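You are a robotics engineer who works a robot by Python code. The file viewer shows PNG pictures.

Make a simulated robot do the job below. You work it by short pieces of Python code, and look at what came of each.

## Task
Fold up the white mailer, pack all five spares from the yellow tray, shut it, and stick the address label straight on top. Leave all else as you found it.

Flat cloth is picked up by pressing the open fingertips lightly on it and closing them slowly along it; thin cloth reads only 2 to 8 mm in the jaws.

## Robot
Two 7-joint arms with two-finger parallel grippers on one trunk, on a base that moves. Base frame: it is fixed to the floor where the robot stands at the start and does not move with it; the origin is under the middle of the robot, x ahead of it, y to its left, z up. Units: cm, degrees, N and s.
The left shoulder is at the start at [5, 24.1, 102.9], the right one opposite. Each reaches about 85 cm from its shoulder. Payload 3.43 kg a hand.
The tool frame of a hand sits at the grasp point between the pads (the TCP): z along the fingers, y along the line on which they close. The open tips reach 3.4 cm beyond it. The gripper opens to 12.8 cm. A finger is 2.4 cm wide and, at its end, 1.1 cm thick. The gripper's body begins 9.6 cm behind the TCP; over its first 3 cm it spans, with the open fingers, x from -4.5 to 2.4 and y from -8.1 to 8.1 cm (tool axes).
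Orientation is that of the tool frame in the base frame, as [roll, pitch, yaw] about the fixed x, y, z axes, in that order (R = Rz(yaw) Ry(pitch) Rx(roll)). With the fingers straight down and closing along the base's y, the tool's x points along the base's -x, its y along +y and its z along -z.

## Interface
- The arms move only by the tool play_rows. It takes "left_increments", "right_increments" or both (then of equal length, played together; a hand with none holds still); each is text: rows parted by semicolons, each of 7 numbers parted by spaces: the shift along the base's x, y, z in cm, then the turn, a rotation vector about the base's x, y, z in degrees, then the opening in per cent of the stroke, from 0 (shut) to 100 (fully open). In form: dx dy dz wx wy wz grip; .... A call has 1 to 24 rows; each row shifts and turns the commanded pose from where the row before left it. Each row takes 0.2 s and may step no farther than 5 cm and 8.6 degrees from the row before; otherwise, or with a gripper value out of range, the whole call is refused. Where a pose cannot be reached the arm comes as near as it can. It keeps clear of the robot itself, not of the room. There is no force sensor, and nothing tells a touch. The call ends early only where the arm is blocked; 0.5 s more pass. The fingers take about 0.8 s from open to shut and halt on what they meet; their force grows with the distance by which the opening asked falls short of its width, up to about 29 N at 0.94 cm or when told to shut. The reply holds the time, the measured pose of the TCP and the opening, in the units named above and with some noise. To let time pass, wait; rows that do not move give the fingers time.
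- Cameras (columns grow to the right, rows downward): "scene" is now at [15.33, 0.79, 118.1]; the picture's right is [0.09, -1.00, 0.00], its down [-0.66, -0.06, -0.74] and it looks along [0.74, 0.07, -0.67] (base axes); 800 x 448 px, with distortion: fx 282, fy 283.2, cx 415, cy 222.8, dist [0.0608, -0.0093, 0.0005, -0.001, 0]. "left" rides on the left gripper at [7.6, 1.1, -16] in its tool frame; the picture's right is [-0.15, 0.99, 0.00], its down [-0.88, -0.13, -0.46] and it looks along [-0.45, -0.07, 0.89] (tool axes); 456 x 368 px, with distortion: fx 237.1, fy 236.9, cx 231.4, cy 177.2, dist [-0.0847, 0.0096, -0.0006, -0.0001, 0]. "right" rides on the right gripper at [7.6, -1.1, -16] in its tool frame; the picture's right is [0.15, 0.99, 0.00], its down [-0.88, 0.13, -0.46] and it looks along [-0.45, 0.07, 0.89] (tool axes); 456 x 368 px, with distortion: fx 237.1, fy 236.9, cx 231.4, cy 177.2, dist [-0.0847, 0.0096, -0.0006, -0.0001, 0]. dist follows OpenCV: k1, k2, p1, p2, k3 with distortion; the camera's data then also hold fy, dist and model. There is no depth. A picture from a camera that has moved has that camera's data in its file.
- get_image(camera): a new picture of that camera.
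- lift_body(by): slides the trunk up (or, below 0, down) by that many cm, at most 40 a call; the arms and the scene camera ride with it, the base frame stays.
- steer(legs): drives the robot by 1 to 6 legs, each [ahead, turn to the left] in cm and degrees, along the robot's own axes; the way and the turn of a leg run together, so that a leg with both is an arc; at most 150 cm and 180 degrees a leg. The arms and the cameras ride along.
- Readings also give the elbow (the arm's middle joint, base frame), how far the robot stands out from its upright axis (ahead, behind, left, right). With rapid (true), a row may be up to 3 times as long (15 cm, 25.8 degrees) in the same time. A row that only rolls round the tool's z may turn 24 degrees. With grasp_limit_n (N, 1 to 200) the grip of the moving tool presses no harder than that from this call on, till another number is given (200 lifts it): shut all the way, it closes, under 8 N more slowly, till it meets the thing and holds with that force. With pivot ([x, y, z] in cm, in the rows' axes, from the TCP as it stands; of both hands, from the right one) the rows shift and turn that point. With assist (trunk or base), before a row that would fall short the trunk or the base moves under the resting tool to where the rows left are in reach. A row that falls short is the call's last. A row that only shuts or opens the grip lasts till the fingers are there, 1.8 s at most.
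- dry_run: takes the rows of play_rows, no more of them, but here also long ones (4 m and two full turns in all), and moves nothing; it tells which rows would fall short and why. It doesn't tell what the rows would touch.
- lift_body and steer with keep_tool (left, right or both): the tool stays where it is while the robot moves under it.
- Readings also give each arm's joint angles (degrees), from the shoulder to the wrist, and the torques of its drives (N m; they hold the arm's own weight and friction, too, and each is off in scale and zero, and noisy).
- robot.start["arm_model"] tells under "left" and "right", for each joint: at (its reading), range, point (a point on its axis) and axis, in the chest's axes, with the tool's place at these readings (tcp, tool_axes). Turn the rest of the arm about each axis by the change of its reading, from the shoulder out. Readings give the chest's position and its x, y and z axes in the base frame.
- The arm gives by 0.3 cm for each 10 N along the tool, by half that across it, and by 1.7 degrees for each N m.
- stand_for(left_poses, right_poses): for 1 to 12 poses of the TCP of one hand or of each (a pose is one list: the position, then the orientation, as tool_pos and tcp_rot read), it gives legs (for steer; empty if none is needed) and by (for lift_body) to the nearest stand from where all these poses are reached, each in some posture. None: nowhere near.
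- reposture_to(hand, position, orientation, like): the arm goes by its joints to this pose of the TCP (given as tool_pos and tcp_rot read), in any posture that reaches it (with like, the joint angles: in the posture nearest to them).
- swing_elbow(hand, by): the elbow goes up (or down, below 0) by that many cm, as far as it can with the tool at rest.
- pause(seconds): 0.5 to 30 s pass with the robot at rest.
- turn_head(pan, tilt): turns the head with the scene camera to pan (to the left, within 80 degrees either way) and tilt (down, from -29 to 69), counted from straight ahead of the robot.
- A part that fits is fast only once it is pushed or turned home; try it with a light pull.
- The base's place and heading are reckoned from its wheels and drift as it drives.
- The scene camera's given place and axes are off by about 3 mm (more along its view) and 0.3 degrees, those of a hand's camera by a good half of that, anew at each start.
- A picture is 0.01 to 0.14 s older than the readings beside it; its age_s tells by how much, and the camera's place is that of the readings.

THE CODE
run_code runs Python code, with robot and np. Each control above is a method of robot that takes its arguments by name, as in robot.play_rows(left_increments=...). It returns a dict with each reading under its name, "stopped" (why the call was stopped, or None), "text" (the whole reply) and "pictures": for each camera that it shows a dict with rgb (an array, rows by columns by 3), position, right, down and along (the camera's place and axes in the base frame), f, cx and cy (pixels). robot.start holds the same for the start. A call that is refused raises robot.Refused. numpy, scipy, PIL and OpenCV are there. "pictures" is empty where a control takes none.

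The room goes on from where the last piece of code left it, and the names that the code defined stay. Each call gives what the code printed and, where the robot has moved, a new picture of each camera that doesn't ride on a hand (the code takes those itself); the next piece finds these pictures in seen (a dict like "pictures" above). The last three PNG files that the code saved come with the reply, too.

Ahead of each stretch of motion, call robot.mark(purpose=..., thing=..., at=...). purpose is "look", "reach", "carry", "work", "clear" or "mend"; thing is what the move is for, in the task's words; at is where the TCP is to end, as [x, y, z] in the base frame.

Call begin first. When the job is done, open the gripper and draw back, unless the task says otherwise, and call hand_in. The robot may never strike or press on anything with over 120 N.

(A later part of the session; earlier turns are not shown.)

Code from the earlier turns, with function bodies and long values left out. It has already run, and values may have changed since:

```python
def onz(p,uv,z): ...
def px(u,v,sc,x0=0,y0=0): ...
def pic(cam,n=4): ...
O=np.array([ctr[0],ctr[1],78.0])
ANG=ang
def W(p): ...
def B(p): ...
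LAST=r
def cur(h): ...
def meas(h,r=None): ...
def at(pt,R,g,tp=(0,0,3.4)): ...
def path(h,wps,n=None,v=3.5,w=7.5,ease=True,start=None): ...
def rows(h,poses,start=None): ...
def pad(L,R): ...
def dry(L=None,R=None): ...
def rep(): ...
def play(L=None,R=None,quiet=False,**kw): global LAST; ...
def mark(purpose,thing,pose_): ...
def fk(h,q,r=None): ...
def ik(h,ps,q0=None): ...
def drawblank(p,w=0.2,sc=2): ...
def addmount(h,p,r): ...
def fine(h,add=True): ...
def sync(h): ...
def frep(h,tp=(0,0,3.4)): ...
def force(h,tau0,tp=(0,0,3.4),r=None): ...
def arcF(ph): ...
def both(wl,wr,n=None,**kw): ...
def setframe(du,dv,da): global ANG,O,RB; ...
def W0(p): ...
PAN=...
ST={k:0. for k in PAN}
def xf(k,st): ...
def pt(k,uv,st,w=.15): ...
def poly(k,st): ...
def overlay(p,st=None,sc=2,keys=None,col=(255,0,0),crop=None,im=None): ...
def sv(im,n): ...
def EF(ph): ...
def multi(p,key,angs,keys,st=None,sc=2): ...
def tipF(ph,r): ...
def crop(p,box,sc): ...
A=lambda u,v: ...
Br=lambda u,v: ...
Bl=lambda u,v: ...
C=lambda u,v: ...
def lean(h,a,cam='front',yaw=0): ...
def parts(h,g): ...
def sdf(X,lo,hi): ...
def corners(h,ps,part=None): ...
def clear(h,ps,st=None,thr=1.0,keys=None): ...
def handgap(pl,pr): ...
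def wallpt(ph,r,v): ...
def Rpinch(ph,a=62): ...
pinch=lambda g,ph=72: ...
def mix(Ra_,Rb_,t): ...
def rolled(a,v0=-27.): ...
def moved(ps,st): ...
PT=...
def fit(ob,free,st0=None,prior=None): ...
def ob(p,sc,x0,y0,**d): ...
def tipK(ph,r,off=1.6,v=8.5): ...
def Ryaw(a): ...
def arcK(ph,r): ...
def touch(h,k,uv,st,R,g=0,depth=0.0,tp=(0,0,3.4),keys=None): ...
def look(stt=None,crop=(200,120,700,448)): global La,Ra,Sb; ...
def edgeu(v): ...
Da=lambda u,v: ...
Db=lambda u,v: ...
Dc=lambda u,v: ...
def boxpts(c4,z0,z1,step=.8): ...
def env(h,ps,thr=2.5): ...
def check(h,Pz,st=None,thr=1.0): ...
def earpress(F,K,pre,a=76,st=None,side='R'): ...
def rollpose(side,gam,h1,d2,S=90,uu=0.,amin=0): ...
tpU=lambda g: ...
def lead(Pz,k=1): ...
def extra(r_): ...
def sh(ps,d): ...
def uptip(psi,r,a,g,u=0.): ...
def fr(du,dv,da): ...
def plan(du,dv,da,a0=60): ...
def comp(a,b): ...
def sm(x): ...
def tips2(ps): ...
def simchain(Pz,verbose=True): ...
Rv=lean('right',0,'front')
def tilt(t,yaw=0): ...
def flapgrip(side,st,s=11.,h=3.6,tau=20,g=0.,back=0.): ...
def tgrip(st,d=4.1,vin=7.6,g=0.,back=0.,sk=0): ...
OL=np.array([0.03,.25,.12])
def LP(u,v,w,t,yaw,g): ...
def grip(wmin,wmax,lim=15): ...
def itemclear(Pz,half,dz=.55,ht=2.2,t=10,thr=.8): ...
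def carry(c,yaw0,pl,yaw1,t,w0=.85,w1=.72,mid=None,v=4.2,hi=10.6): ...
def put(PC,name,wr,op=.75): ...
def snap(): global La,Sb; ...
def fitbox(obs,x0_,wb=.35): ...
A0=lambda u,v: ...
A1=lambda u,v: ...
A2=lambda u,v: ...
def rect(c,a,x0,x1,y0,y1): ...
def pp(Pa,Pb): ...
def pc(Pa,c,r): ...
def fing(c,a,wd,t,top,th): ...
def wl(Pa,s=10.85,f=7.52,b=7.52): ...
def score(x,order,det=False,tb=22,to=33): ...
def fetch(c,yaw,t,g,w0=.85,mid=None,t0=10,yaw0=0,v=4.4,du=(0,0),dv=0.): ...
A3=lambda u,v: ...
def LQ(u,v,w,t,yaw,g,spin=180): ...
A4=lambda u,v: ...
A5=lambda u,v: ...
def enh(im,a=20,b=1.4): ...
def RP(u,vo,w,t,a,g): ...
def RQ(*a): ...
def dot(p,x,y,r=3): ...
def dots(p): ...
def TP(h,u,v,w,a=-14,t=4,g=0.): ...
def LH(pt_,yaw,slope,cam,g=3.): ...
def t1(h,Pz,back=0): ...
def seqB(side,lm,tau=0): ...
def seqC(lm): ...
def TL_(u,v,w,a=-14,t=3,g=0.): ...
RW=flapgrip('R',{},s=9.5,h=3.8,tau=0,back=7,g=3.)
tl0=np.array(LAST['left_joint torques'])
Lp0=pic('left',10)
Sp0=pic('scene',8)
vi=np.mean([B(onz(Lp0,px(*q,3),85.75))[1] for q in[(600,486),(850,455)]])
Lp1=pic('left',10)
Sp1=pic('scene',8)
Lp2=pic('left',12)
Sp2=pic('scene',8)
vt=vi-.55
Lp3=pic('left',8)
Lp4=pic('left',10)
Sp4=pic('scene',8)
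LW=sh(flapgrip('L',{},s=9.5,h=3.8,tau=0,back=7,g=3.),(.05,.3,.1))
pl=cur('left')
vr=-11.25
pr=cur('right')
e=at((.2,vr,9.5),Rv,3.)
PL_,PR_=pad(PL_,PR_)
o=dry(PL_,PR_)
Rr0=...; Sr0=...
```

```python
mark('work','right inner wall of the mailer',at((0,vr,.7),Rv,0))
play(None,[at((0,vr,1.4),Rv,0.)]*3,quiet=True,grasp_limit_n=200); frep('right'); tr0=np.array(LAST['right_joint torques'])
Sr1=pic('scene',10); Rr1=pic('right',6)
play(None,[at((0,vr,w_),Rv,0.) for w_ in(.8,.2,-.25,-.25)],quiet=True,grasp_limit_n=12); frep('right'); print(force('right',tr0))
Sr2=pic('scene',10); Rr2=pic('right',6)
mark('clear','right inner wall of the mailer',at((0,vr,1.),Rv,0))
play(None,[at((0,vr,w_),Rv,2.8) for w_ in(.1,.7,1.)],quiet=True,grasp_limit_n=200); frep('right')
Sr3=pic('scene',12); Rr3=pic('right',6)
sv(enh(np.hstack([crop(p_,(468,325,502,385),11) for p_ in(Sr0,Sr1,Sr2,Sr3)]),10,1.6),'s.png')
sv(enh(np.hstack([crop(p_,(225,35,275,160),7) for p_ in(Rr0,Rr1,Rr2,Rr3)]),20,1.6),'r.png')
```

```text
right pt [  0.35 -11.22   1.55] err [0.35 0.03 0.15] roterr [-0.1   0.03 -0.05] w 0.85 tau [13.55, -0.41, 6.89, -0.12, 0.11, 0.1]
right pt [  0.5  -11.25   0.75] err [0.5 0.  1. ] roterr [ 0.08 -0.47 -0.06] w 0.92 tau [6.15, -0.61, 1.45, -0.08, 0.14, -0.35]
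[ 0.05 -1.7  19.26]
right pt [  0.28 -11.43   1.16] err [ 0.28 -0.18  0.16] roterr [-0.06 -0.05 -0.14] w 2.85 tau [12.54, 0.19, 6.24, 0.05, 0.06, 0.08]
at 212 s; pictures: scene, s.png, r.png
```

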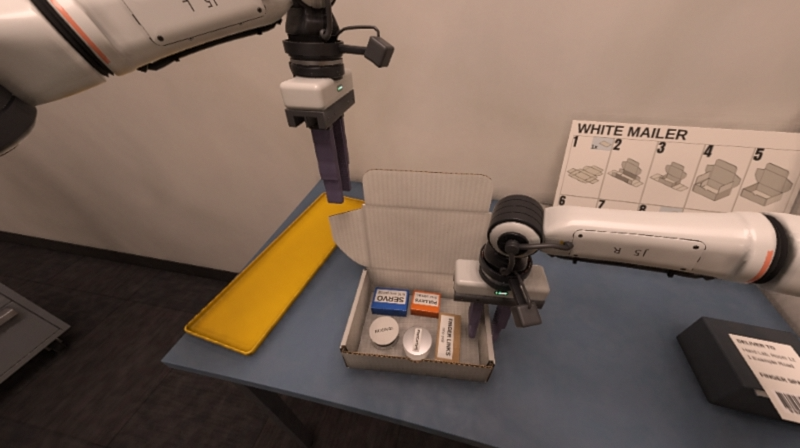

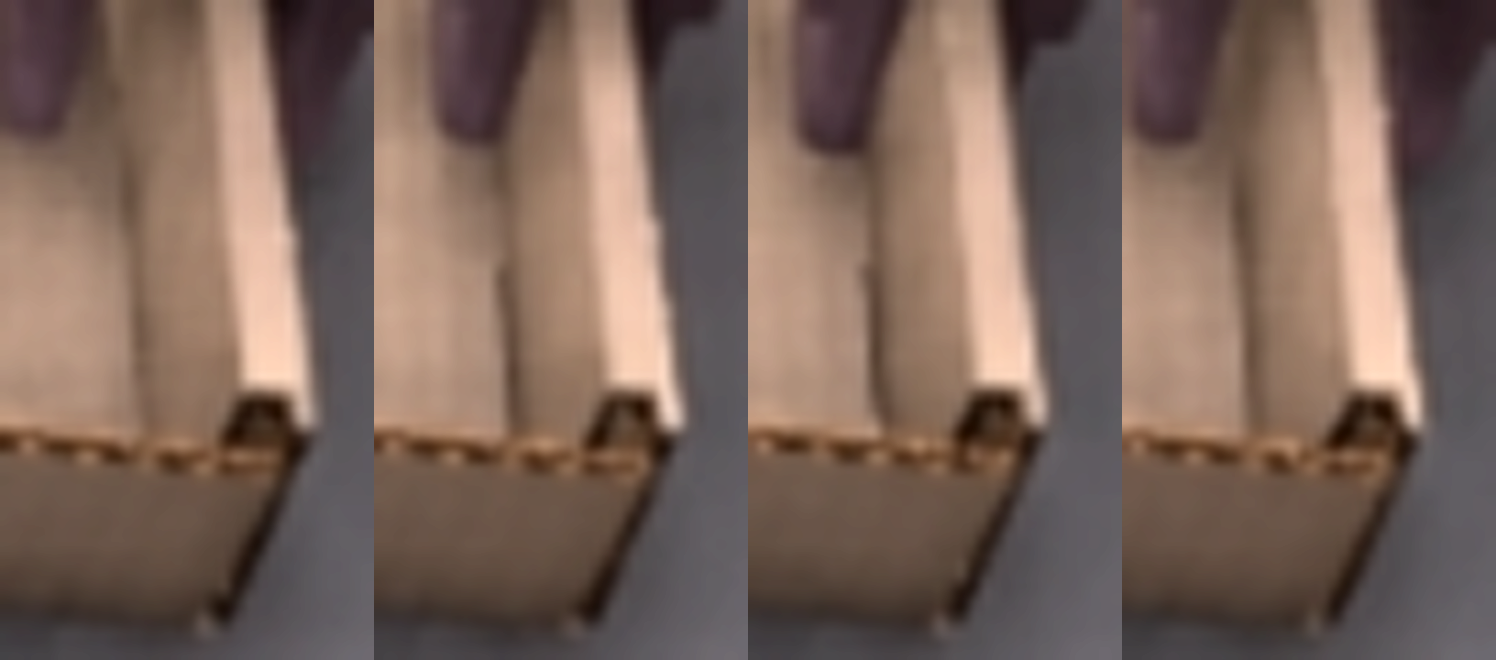

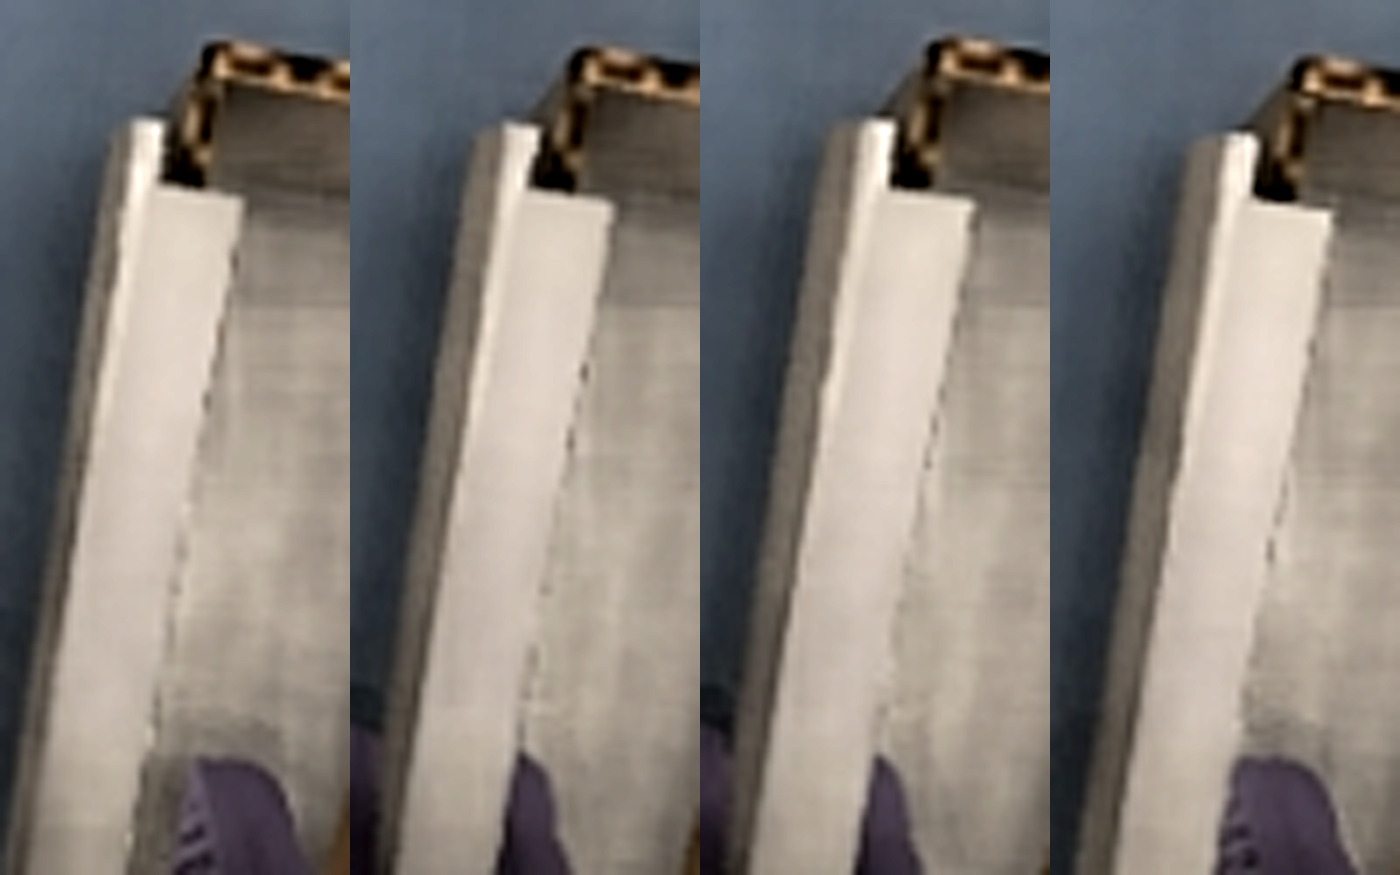

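```python
print(PAN); print(PT); print(ST); print(O,ANG); print('LW',LW); print('RW',RW); print('OL',OL)
print(cur('left'),cur('right'))
look()
```

```text
{'base': (None, None, None, [(-7.65, -11.7), (-7.65, 11.7), (7.65, 11.7), (7.65, -11.7)]), 'F': ('base', (-7.65, 0), (0, 1), [(-7.65, -11.55), (-14.9, -11.55), (-14.9, -1.05), (-14.2, -0.8), (-13.85, 0), (-14.2, 0.8), (-14.9, 1.05), (-14.9, 11.55), (-7.65, 11.55)]), 'K': ('base', (7.65, 0), (0, -1), [(7.65, -11.55), (15, -11.55), (15, 11.55), (7.65, 11.55)]), 'lid': ('K', (15, 0), (0, -1), [(15, -10.65), (29.8, -10.65), (29.8, 10.65), (15, 10.65)]), 'T': ('lid', (29.8, 0), (0, -1), [(29.8, -10.3), (35, -10.25), (36.2, -9.7), (36.7, -8.5), (36.7, 8.5), (36.2, 9.7), (35, 10.25), (29.8, 10.3)]), 'eFL': ('F', (0, 11.55), (1, 0), [(-7.95, 11.55), (-8.05, 18.5), (-8.4, 18.8), (-13.1, 18.8), (-14.45, 16.3), (-14.75, 11.55)]), 'eKL': ('K', (0, 11.55), (1, 0), [(7.95, 11.55), (8.05, 18.5), (8.4, 18.8), (13.25, 18.8), (14.5, 16.3), (14.8, 11.55)]), 'SL': ('base', (0, 11.7), (1, 0), [(-7.65, 11.7), (-7.8, 19.15), (7.8, 19.15), (7.65, 11.7)]), 'PL': ('SL', (0, 19.17), (1, 0), [(-7.35, 19.15), (-7.35, 19.8), (7.35, 19.8), (7.35, 19.15)]), 'IL': ('PL', (0, 19.72), (1, 0), [(-7.35, 19.8), (-7.05, 26.95), (7.05, 26.95), (7.35, 19.8)]), 'DL': ('lid', (0, 10.65), (1, 0), [(15.1, 10.65), (15.4, 12), (16.4, 13.5), (18, 15), (20, 16.4), (21.7, 17.15), (27, 17.15), (29.2, 10.65)]), 'eFR': ('F', (0, -11.55), (-1, 0), [(-7.95, -11.55), (-8.05, -18.5), (-8.4, -18.8), (-13.1, -18.8), (-14.45, -16.3), (-14.75, -11.55)]), 'eKR': ('K', (0, -11.55), (-1, 0), [(7.95, -11.55), (8.05, -18.5), (8.4, -18.8), (13.25, -18.8), (14.5, -16.3), (14.8, -11.55)]), 'SR': ('base', (0, -11.7), (-1, 0), [(-7.65, -11.7), (-7.8, -19.15), (7.8, -19.15), (7.65, -11.7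)]), 'PR': ('SR', (0, -19.17), (-1, 0), [(-7.35, -19.15), (-7.35, -19.8), (7.35, -19.8), (7.35, -19.15)]), 'IR': ('PR', (0, -19.72), (-1, 0), [(-7.35, -19.8), (-7.05, -26.95), (7.05, -26.95), (7.35, -19.8)]), 'DR': ('lid', (0, -10.65), (-1, 0), [(15.1, -10.65), (15.4, -12), (16.4, -13.5), (18, -15), (20, -16.4), (21.7, -17.15), (27, -17.15), (29.2, -10.65)])}
{'sLB': ('base', (4.04, 11.19)), 'sLF': ('base', (-4.04, 11.19)), 'sRB': ('base', (4.04, -11.19)), 'sRF': ('base', (-4.04, -11.19)), 'iLF': ('IL', (-7.05, 26.95)), 'iLB': ('IL', (7.05, 26.95)), 'iRF': ('IR', (-7.05, -26.95)), 'iRB': ('IR', (7.05, -26.95)), 'cBL': ('base', (7.85, 11.6)), 'cBR': ('base', (7.85, -11.6)), 'cFL': ('base', (-7.8, 11.6)), 'cFR': ('base', (-7.8, -11.6)), 'shL': ('lid', (29.8, 10.65)), 'shR': ('lid', (29.8, -10.65)), 'nL': ('lid', (15.05, 10.65)), 'nR': ('lid', (15.05, -10.65)), 'dLf': ('DL', (27, 17.15)), 'dRf': ('DR', (27, -17.15)), 'dLb': ('DL', (21.7, 17.15)), 'dRb': ('DR', (21.7, -17.15)), 'eKL': ('eKL', (13.25, 18.8)), 'eKR': ('eKR', (13.25, -18.8)), 'eFL': ('eFL', (-13.1, 18.8)), 'eFR': ('eFR', (-13.1, -18.8)), 'notch': ('F', (-13.85, 0)), 'kL': ('K', (15, 11.55)), 'kR': ('K', (15, -11.55)), 'fL': ('F', (-14.9, 11.55)), 'fR': ('F', (-14.9, -11.55))}
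{'base': 0.0, 'F': 85, 'K': 85, 'lid': -1, 'T': 0.0, 'eFL': 90, 'eKL': 90, 'SL': 90, 'PL': 90, 'IL': 90, 'DL': 0, 'eFR': 90, 'eKR': 90, 'SR': 90, 'PR': 90, 'IR': 90, 'DR': 0}
[49.21 23.73 78.  ] 26.61612703644304
LW (array([10.42, 14.75, 27.33]), array([[ 0.  , -0.99, -0.1 ],
       [-1.  ,  0.  , -0.  ],
       [ 0.  ,  0.1 , -0.99]]), 3.0)
RW (array([ 10.37, -14.45,  27.23]), array([[ 0.  ,  0.99, -0.1 ],
       [ 1.  ,  0.  , -0.  ],
       [ 0.  , -0.1 , -0.99]]), 3.0)
OL [0.03 0.25 0.12]
(array([10.42, 14.75, 27.33]), array([[-0.  , -0.99, -0.1 ],
       [-1.  ,  0.  ,  0.  ],
       [ 0.  ,  0.1 , -0.99]]), np.float64(3.0)) (array([  0.  , -11.25,   4.4 ]), array([[-1., -0.,  0.],
       [ 0.,  1.,  0.],
       [ 0.,  0., -1.]]), 2.8)
at 212 s; pictures: s.png, l.png
```

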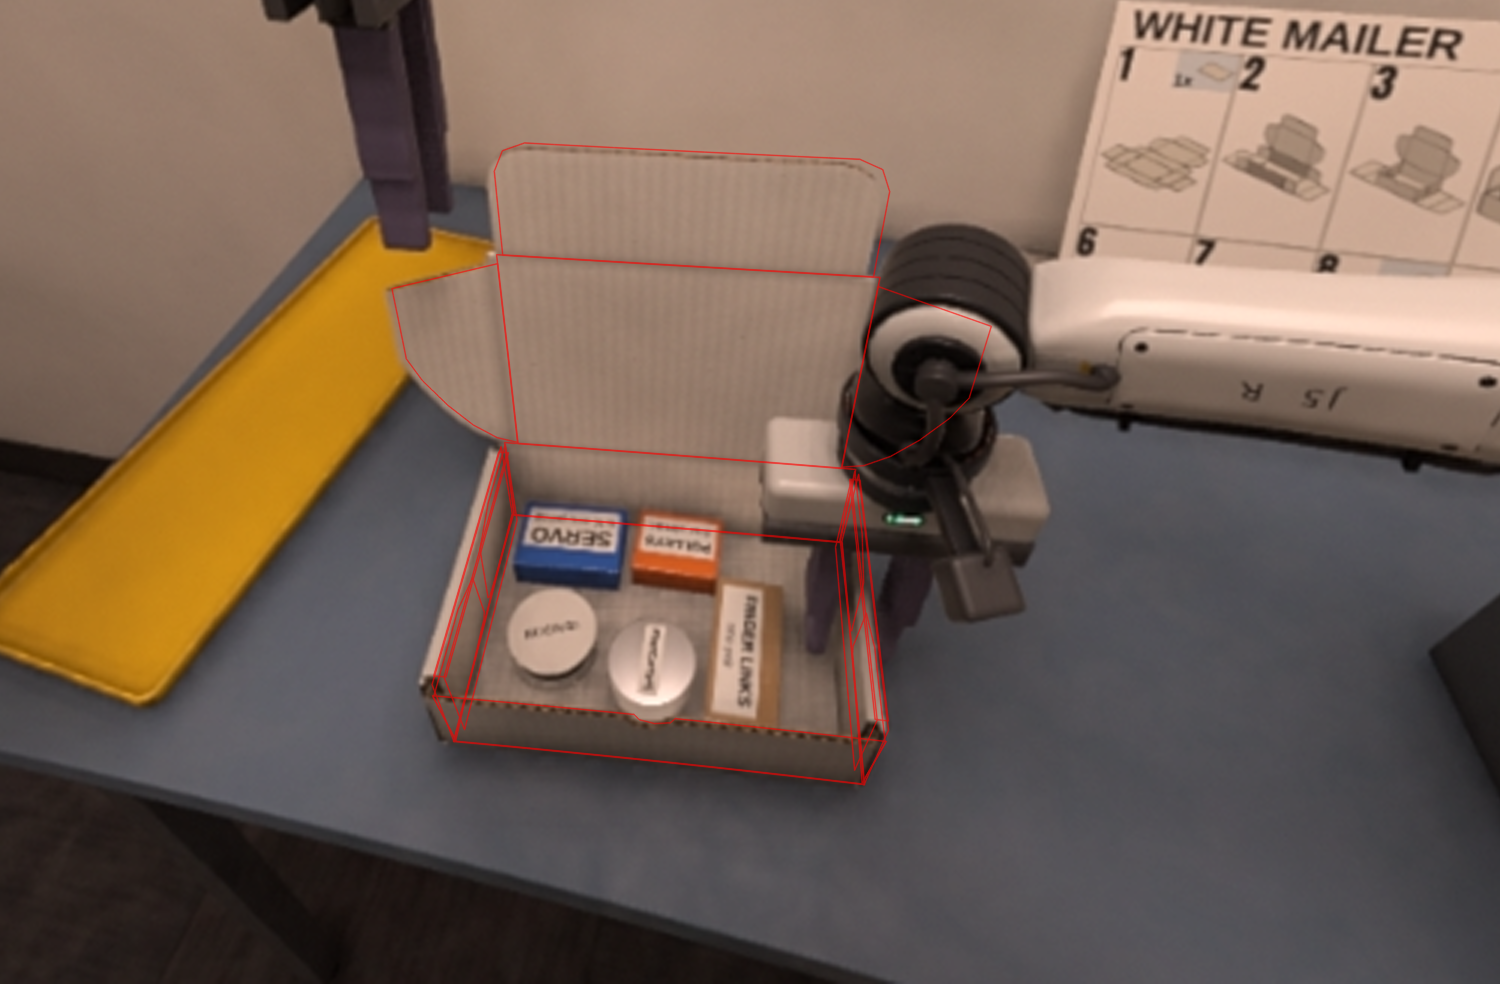

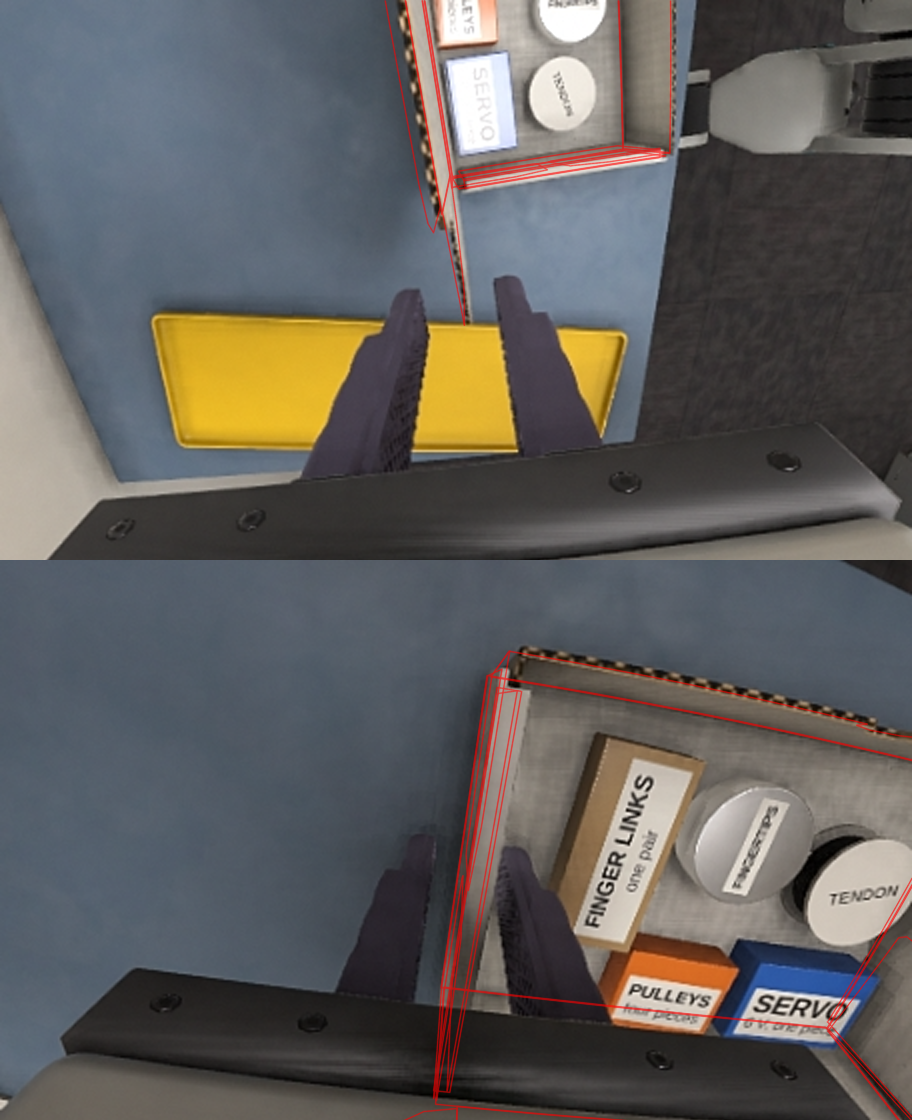

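```python
Rv=cur('right')[1]
wp=[((0,-11.25,9.),Rv,2.8),((0,-11.4,13.4),Rv,2.8),((1.2,-15.5,20),mix(Rv,RW[1],.3),3.),((5,-16,27),mix(Rv,RW[1],.75),3.),RW]
wp=[(np.array(p,float),R,g) for p,R,g in wp]
PR_=path('right',wp)
print(len(PR_)); check('right',PR_,thr=.6); print([handgap(cur('left'),p) for p in PR_]); dry(R=PR_)
for p in PR_: print(p[0].round(2))
```

```text
16
[15.9, 14.4, 13.7, 14.2, 15.7, 16.4, 15.8, 14.8, 14.1, 13.8, 14.1, 13.1, 11.5, 10.0, 9.1, 8.8]
every row is in reach
[  0.   -11.25   6.1 ]
[  0.   -11.25   9.52]
[  0.   -11.37  13.02]
[  0.1  -12.02  15.31]
[  0.4  -13.46  17.15]
[  0.82 -14.89  18.73]
[  1.26 -15.53  20.23]
[  1.74 -15.68  21.83]
[  2.29 -15.81  23.47]
[  2.94 -15.9   24.97]
[  3.7  -15.97  26.17]
[  4.59 -16.    26.89]
[  5.71 -15.92  27.07]
[  7.35 -15.47  27.17]
[  9.32 -14.81  27.23]
[ 10.37 -14.45  27.23]
at 212 s; pictures: scene
```

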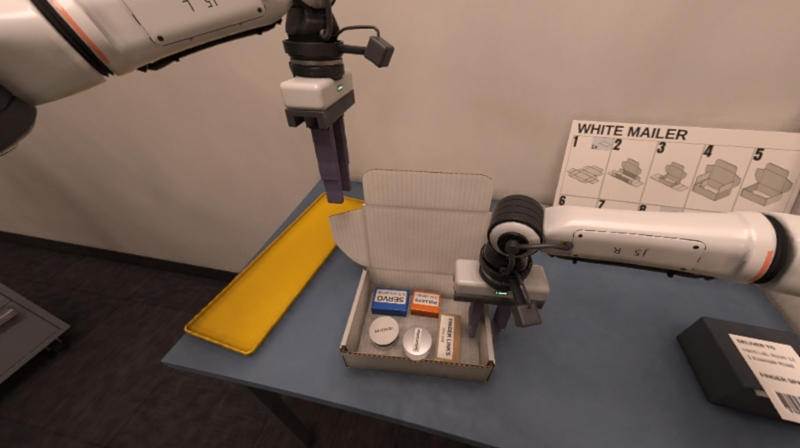

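```python
mark('reach','right dust flap of the mailer',RW)
play(R=PR_)
Sb=pic('scene',3); La=pic('left',2); Ra=pic('right',2)
sv(crop(Sb,(200,120,700,448),3),'s.png'); sv(np.vstack([overlay(La)[:560],overlay(Ra)[:560]]),'l.png')
```

```text
left tcp [10.31 14.61 27.08] err [-0.11 -0.14 -0.25] rot err [ 0.2   0.3  -0.42] w 3.03 q [105.9, 25.0, -91.3, 68.0, -74.4, 105.0, -45.8] tau [14.71, -0.84, 5.91, -1.56, -0.02, 0.05, 0.17]
right tcp [ 10.51 -14.47  27.39] err [ 0.14 -0.02  0.16] rot err [ 0.1   0.5  -0.22] w 3.01 q [106.3, 19.3, -91.8, 64.5, -72.6, 104.1, -42.6] tau [14.85, 0.27, 5.76, -1.26, 0.07, -0.07, 0.05]
at 215 s; pictures: scene, s.png, l.png
```

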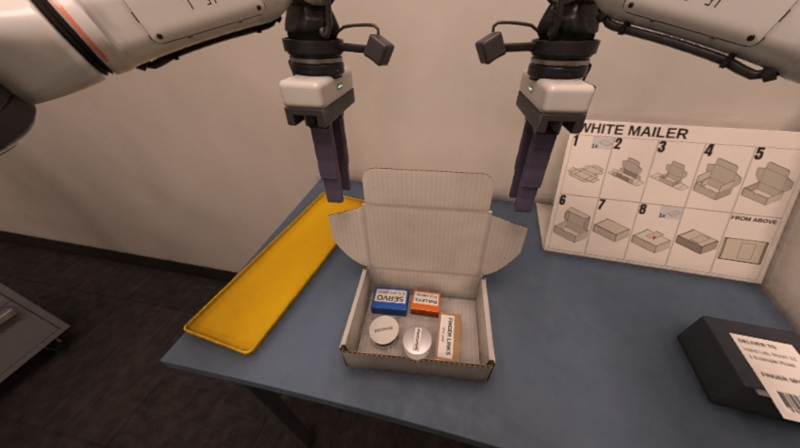

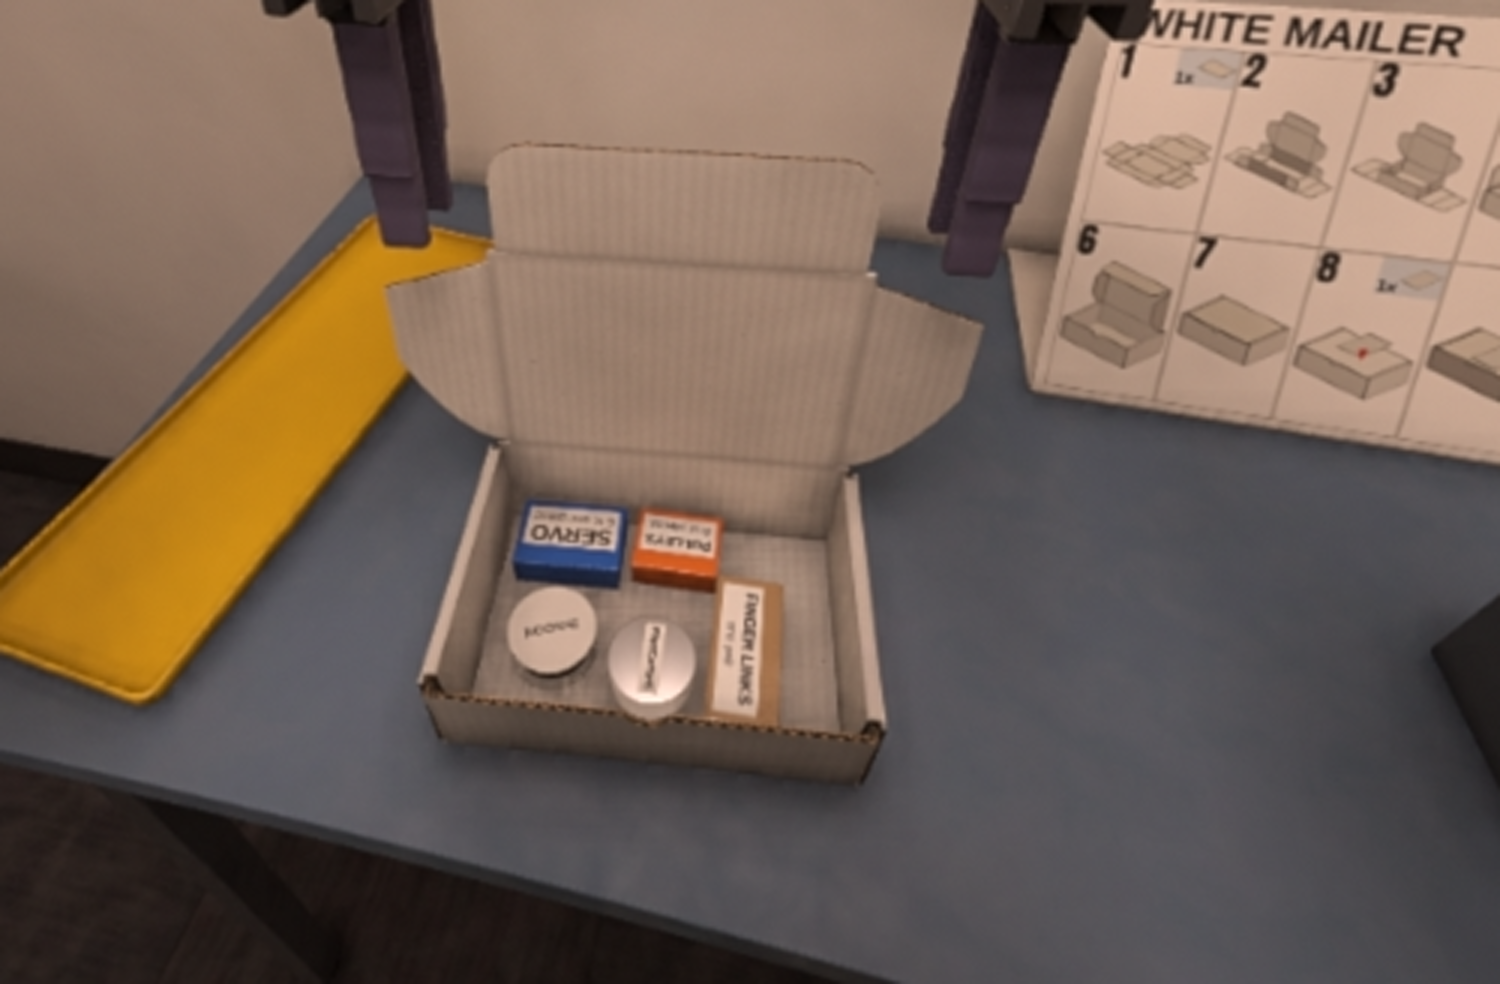

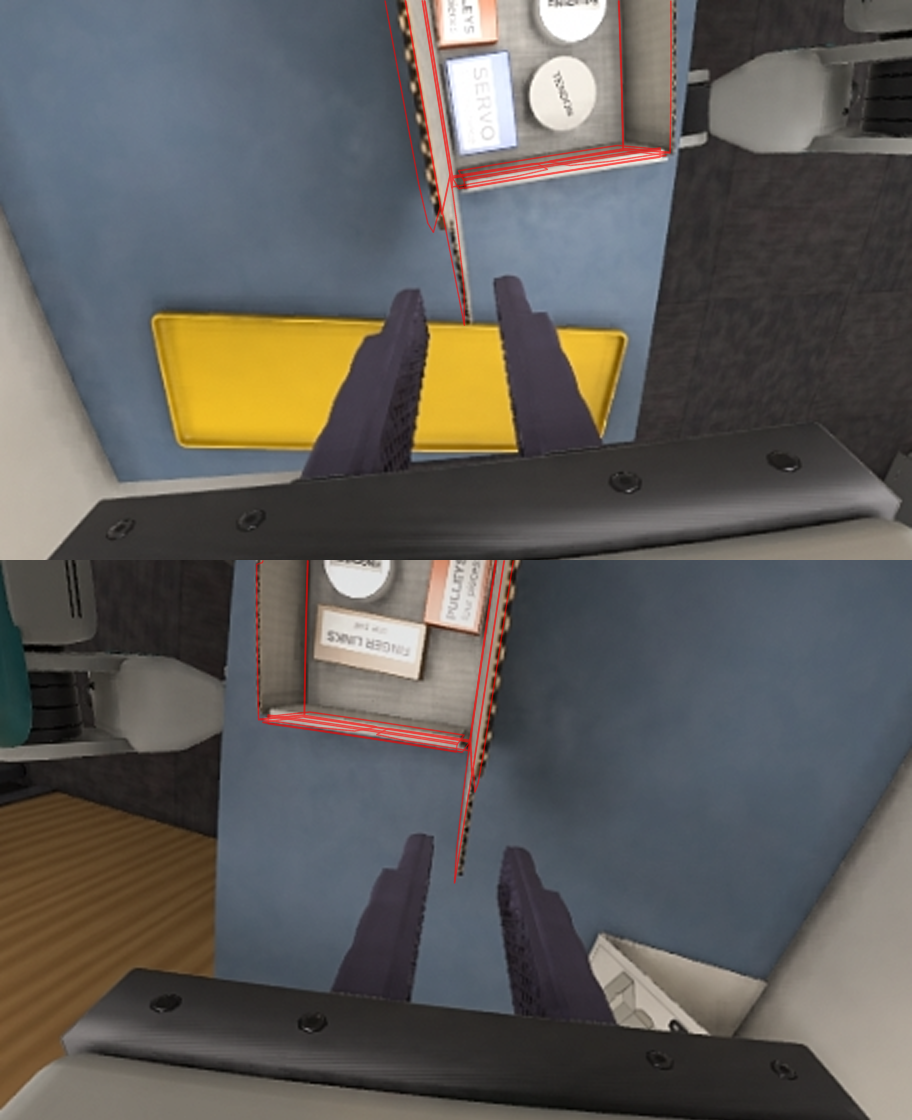

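```python
Sb=pic('scene',6); La=pic('left',4); Ra=pic('right',4)
a=crop(Sb,(330,255,400,375),7); b=crop(Sb,(450,265,520,385),7)
sv(enh(np.hstack([a,b])) if True else None,'s.png')
sv(np.vstack([crop(La,(190,0,370,120),5),crop(Ra,(100,0,280,120),5)]),'l.png')
```

```text
at 215 s; pictures: s.png, l.png
```

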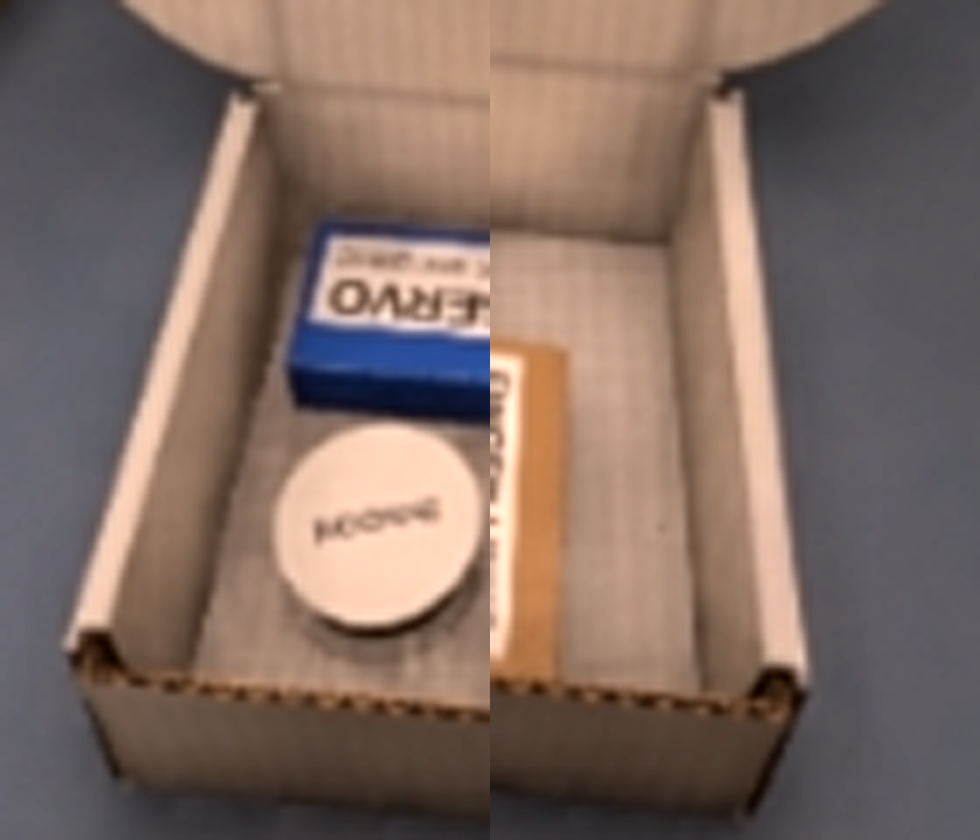

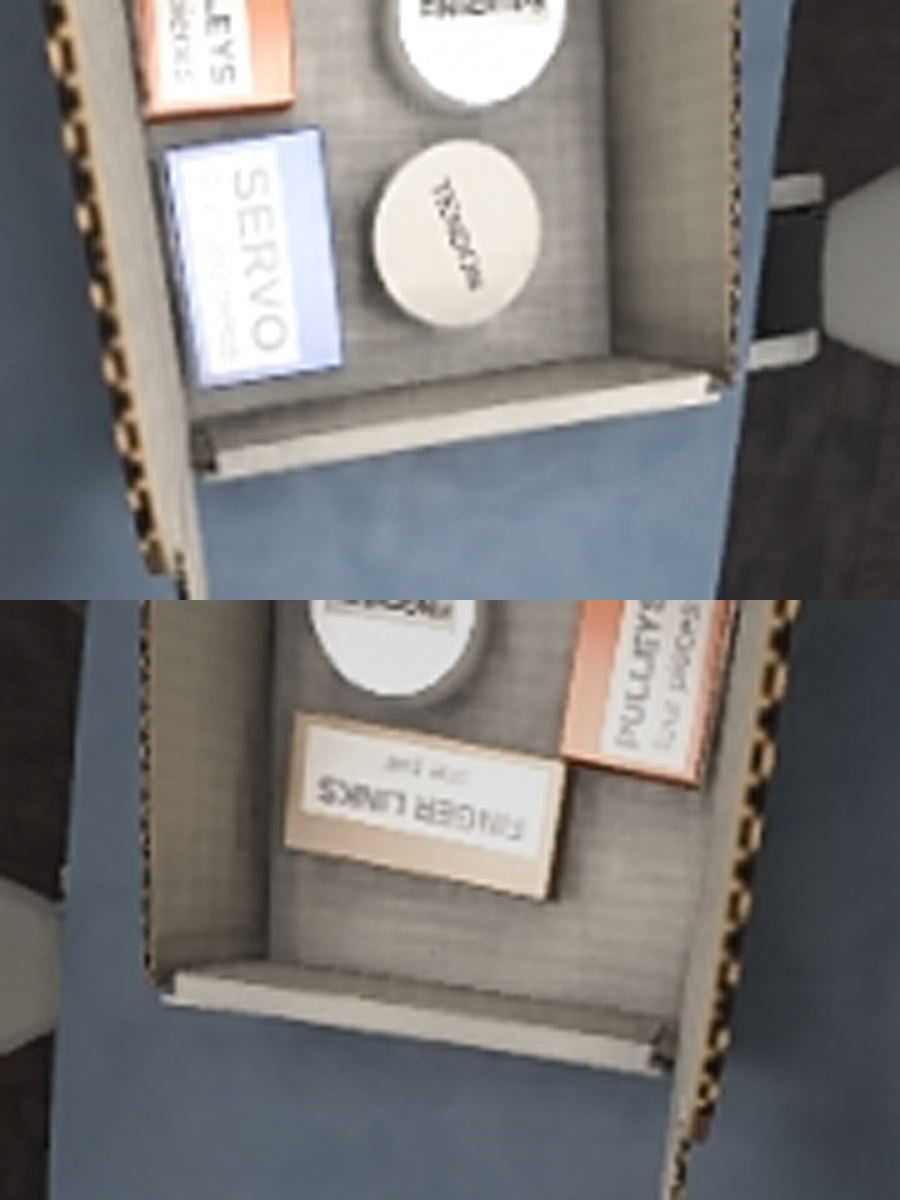

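```python
import io,contextlib
for back in (0,4,6,8,10):
    for lm in (50,56):
        print(back,lm,'L:',t1('left',seqB('L',lm),back)[:110].replace('\n',' '),'| R:',t1('right',seqB('R',lm)+seqC(lm),back)[:150].replace('\n',' '))
```

```text
0 50 L: left hand would fall short: row 8, 9 (row 8: joint 4 at its end (1 is at the shoulder); short by 0.4 cm and 1. | R: right hand would fall short: row 9, 10, 11 (row 9: joint 4 at its end (1 is at the shoulder); short by 1.3 cm and 0.0 degrees; another posture of the 
0 56 L: left hand would fall short: row 8, 9 (row 8: joint 4 at its end (1 is at the shoulder); short by 1.6 cm and 7. | R: right hand would fall short: row 9, 10, 11, 12, 13, 14, 15, 16, 17 (row 9: joint 4 at its end (1 is at the shoulder); short by 2.9 cm and 0.0 degrees;
4 50 L: left hand would fall short: row 9 (row 9: joint 4 at its end (1 is at the shoulder); short by 0.7 cm and 0.0 d | R: every row is in reach
4 56 L: left hand would fall short: row 9 (row 9: joint 4 at its end (1 is at the shoulder); short by 2.3 cm and 0.0 d | R: right hand would fall short: row 10, 11 (row 10: joint 4 at its end (1 is at the shoulder); short by 5.6 cm and 32.0 degrees; another posture of the a
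6 50 L: every row is in reach | R: every row is in reach
6 56 L: left hand would fall short: row 9 (row 9: joint 4 at its end (1 is at the shoulder); short by 0.4 cm and 0.0 d | R: every row is in reach
8 50 L: every row is in reach | R: right hand would fall short: row 1 (row 1: the arm is stretched; short by 0.6 cm and 0.0 degrees; another posture of the arm reaches the last pose; wi
8 56 L: every row is in reach | R: right hand would fall short: row 1 (row 1: the arm is stretched; short by 0.6 cm and 0.0 degrees; another posture of the arm reaches the last pose; wi
10 50 L: left hand would fall short: row 1, 2 (row 1: the arm is stretched; short by 2.0 cm and 0.0 degrees; another po | R: right hand would fall short: row 1, 2 (row 1: the arm is stretched; short by 2.7 cm and 0.0 degrees; another posture of the arm reaches the last pose;
10 56 L: left hand would fall short: row 1, 2 (row 1: the arm is stretched; short by 2.0 cm and 0.0 degrees; another po | R: right hand would fall short: row 1, 2 (row 1: the arm is stretched; short by 2.7 cm and 0.0 degrees; another posture of the arm reaches the last pose;
at 215 s; pictures: scene
```

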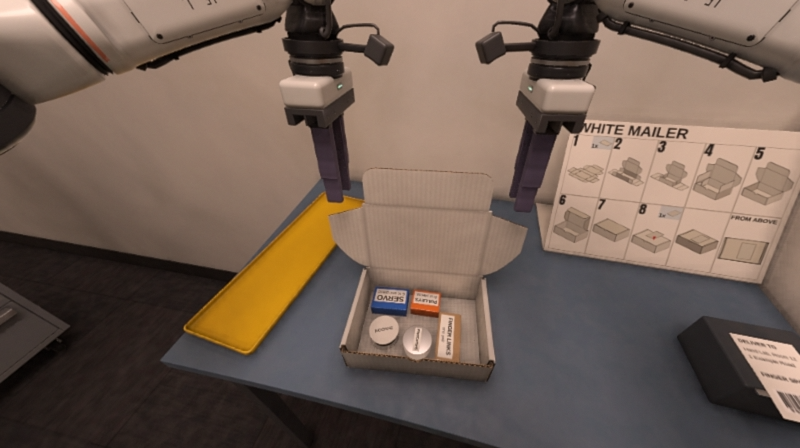

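```python
mark('reach','dust flaps of the mailer',RW)
LAST=robot.steer(legs=[[-6,0]],keep_tool='both'); print(LAST['text'][:900])
sync('left'); sync('right'); print(cur('left')[0],cur('right')[0]); rep()
Sb=pic('scene',4); La=pic('left',2); Ra=pic('right',2)
sv(overlay(Sb,None,3,crop=(200,120,700,448)),'o.png'); sv(crop(Sb,(280,140,560,380),5),'s.png'); sv(np.vstack([overlay(La)[:560],overlay(Ra)[:560]]),'l.png')
```

```text
t: 217.1
left_tool_pos: [51.94, 41.47, 105.06]
left_tcp_rot: [173.6, 0.2, -63.8]
left_width: 3.03
left_joint angles: [104.6, 12.4, -92.9, 40.5, -78.0, 106.5, -61.3]
left_joint torques: [16.89, -0.99, 4.27, -1.36, -0.12, 0.12, 0.15]
left_elbow: [24.6, 41.69, 122.69]
right_tool_pos: [65.12, 15.47, 105.37]
right_tcp_rot: [-173.7, -0.3, 116.6]
right_width: 3.01
right_joint angles: [104.9, 6.1, -93.6, 35.1, -76.3, 106.3, -59.5]
right_joint torques: [16.47, 0.33, 3.59, -1.01, 0.01, -0.02, 0.04]
right_elbow: [49.68, -7.0, 123.24]
trunk travel left (down, up): [-32.1, 8.0]
robot x, y, heading: [6.62, 0.18, 26.9]
stands out: [67.0, 28.0, 35.0, 31.7]
chest position: [6.82, 0.15, 114.96]
chest axes: [[0.8929, 0.4503, -0.0002], [-0.4503, 0.8929, 0.0], [0.0002, 0.0001, 1.0]]
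head pan, tilt: [5.4, 41.9]
[10.28 14.62 26.95] [ 10.57 -14.41  27.37]
left tcp [10.39 14.64 27.06] err [0.11 0.02 0.11] rot err [-0.04  0.16  0.11] w 3.03 q [104.6, 12.4, -92.9, 40.5, -78.0, 106.5, -61.3] tau [16.89, -0.99, 4.27, -1.36, -0.12, 0.12, 0.15]
right tcp [ 10.53 -14.51  27.37] err [-0.04 -0.1  -0.  ] rot err [ 0.03 -0.05 -0.06] w 3.01 q [104.9, 6.1, -93.6, 35.1, -76.3, 106.3, -59.5] tau [16.47, 0.33, 3.59, -1.01, 0.01, -0.02, 0.04]
at 217 s; pictures: scene, o.png, s.png, l.png
```

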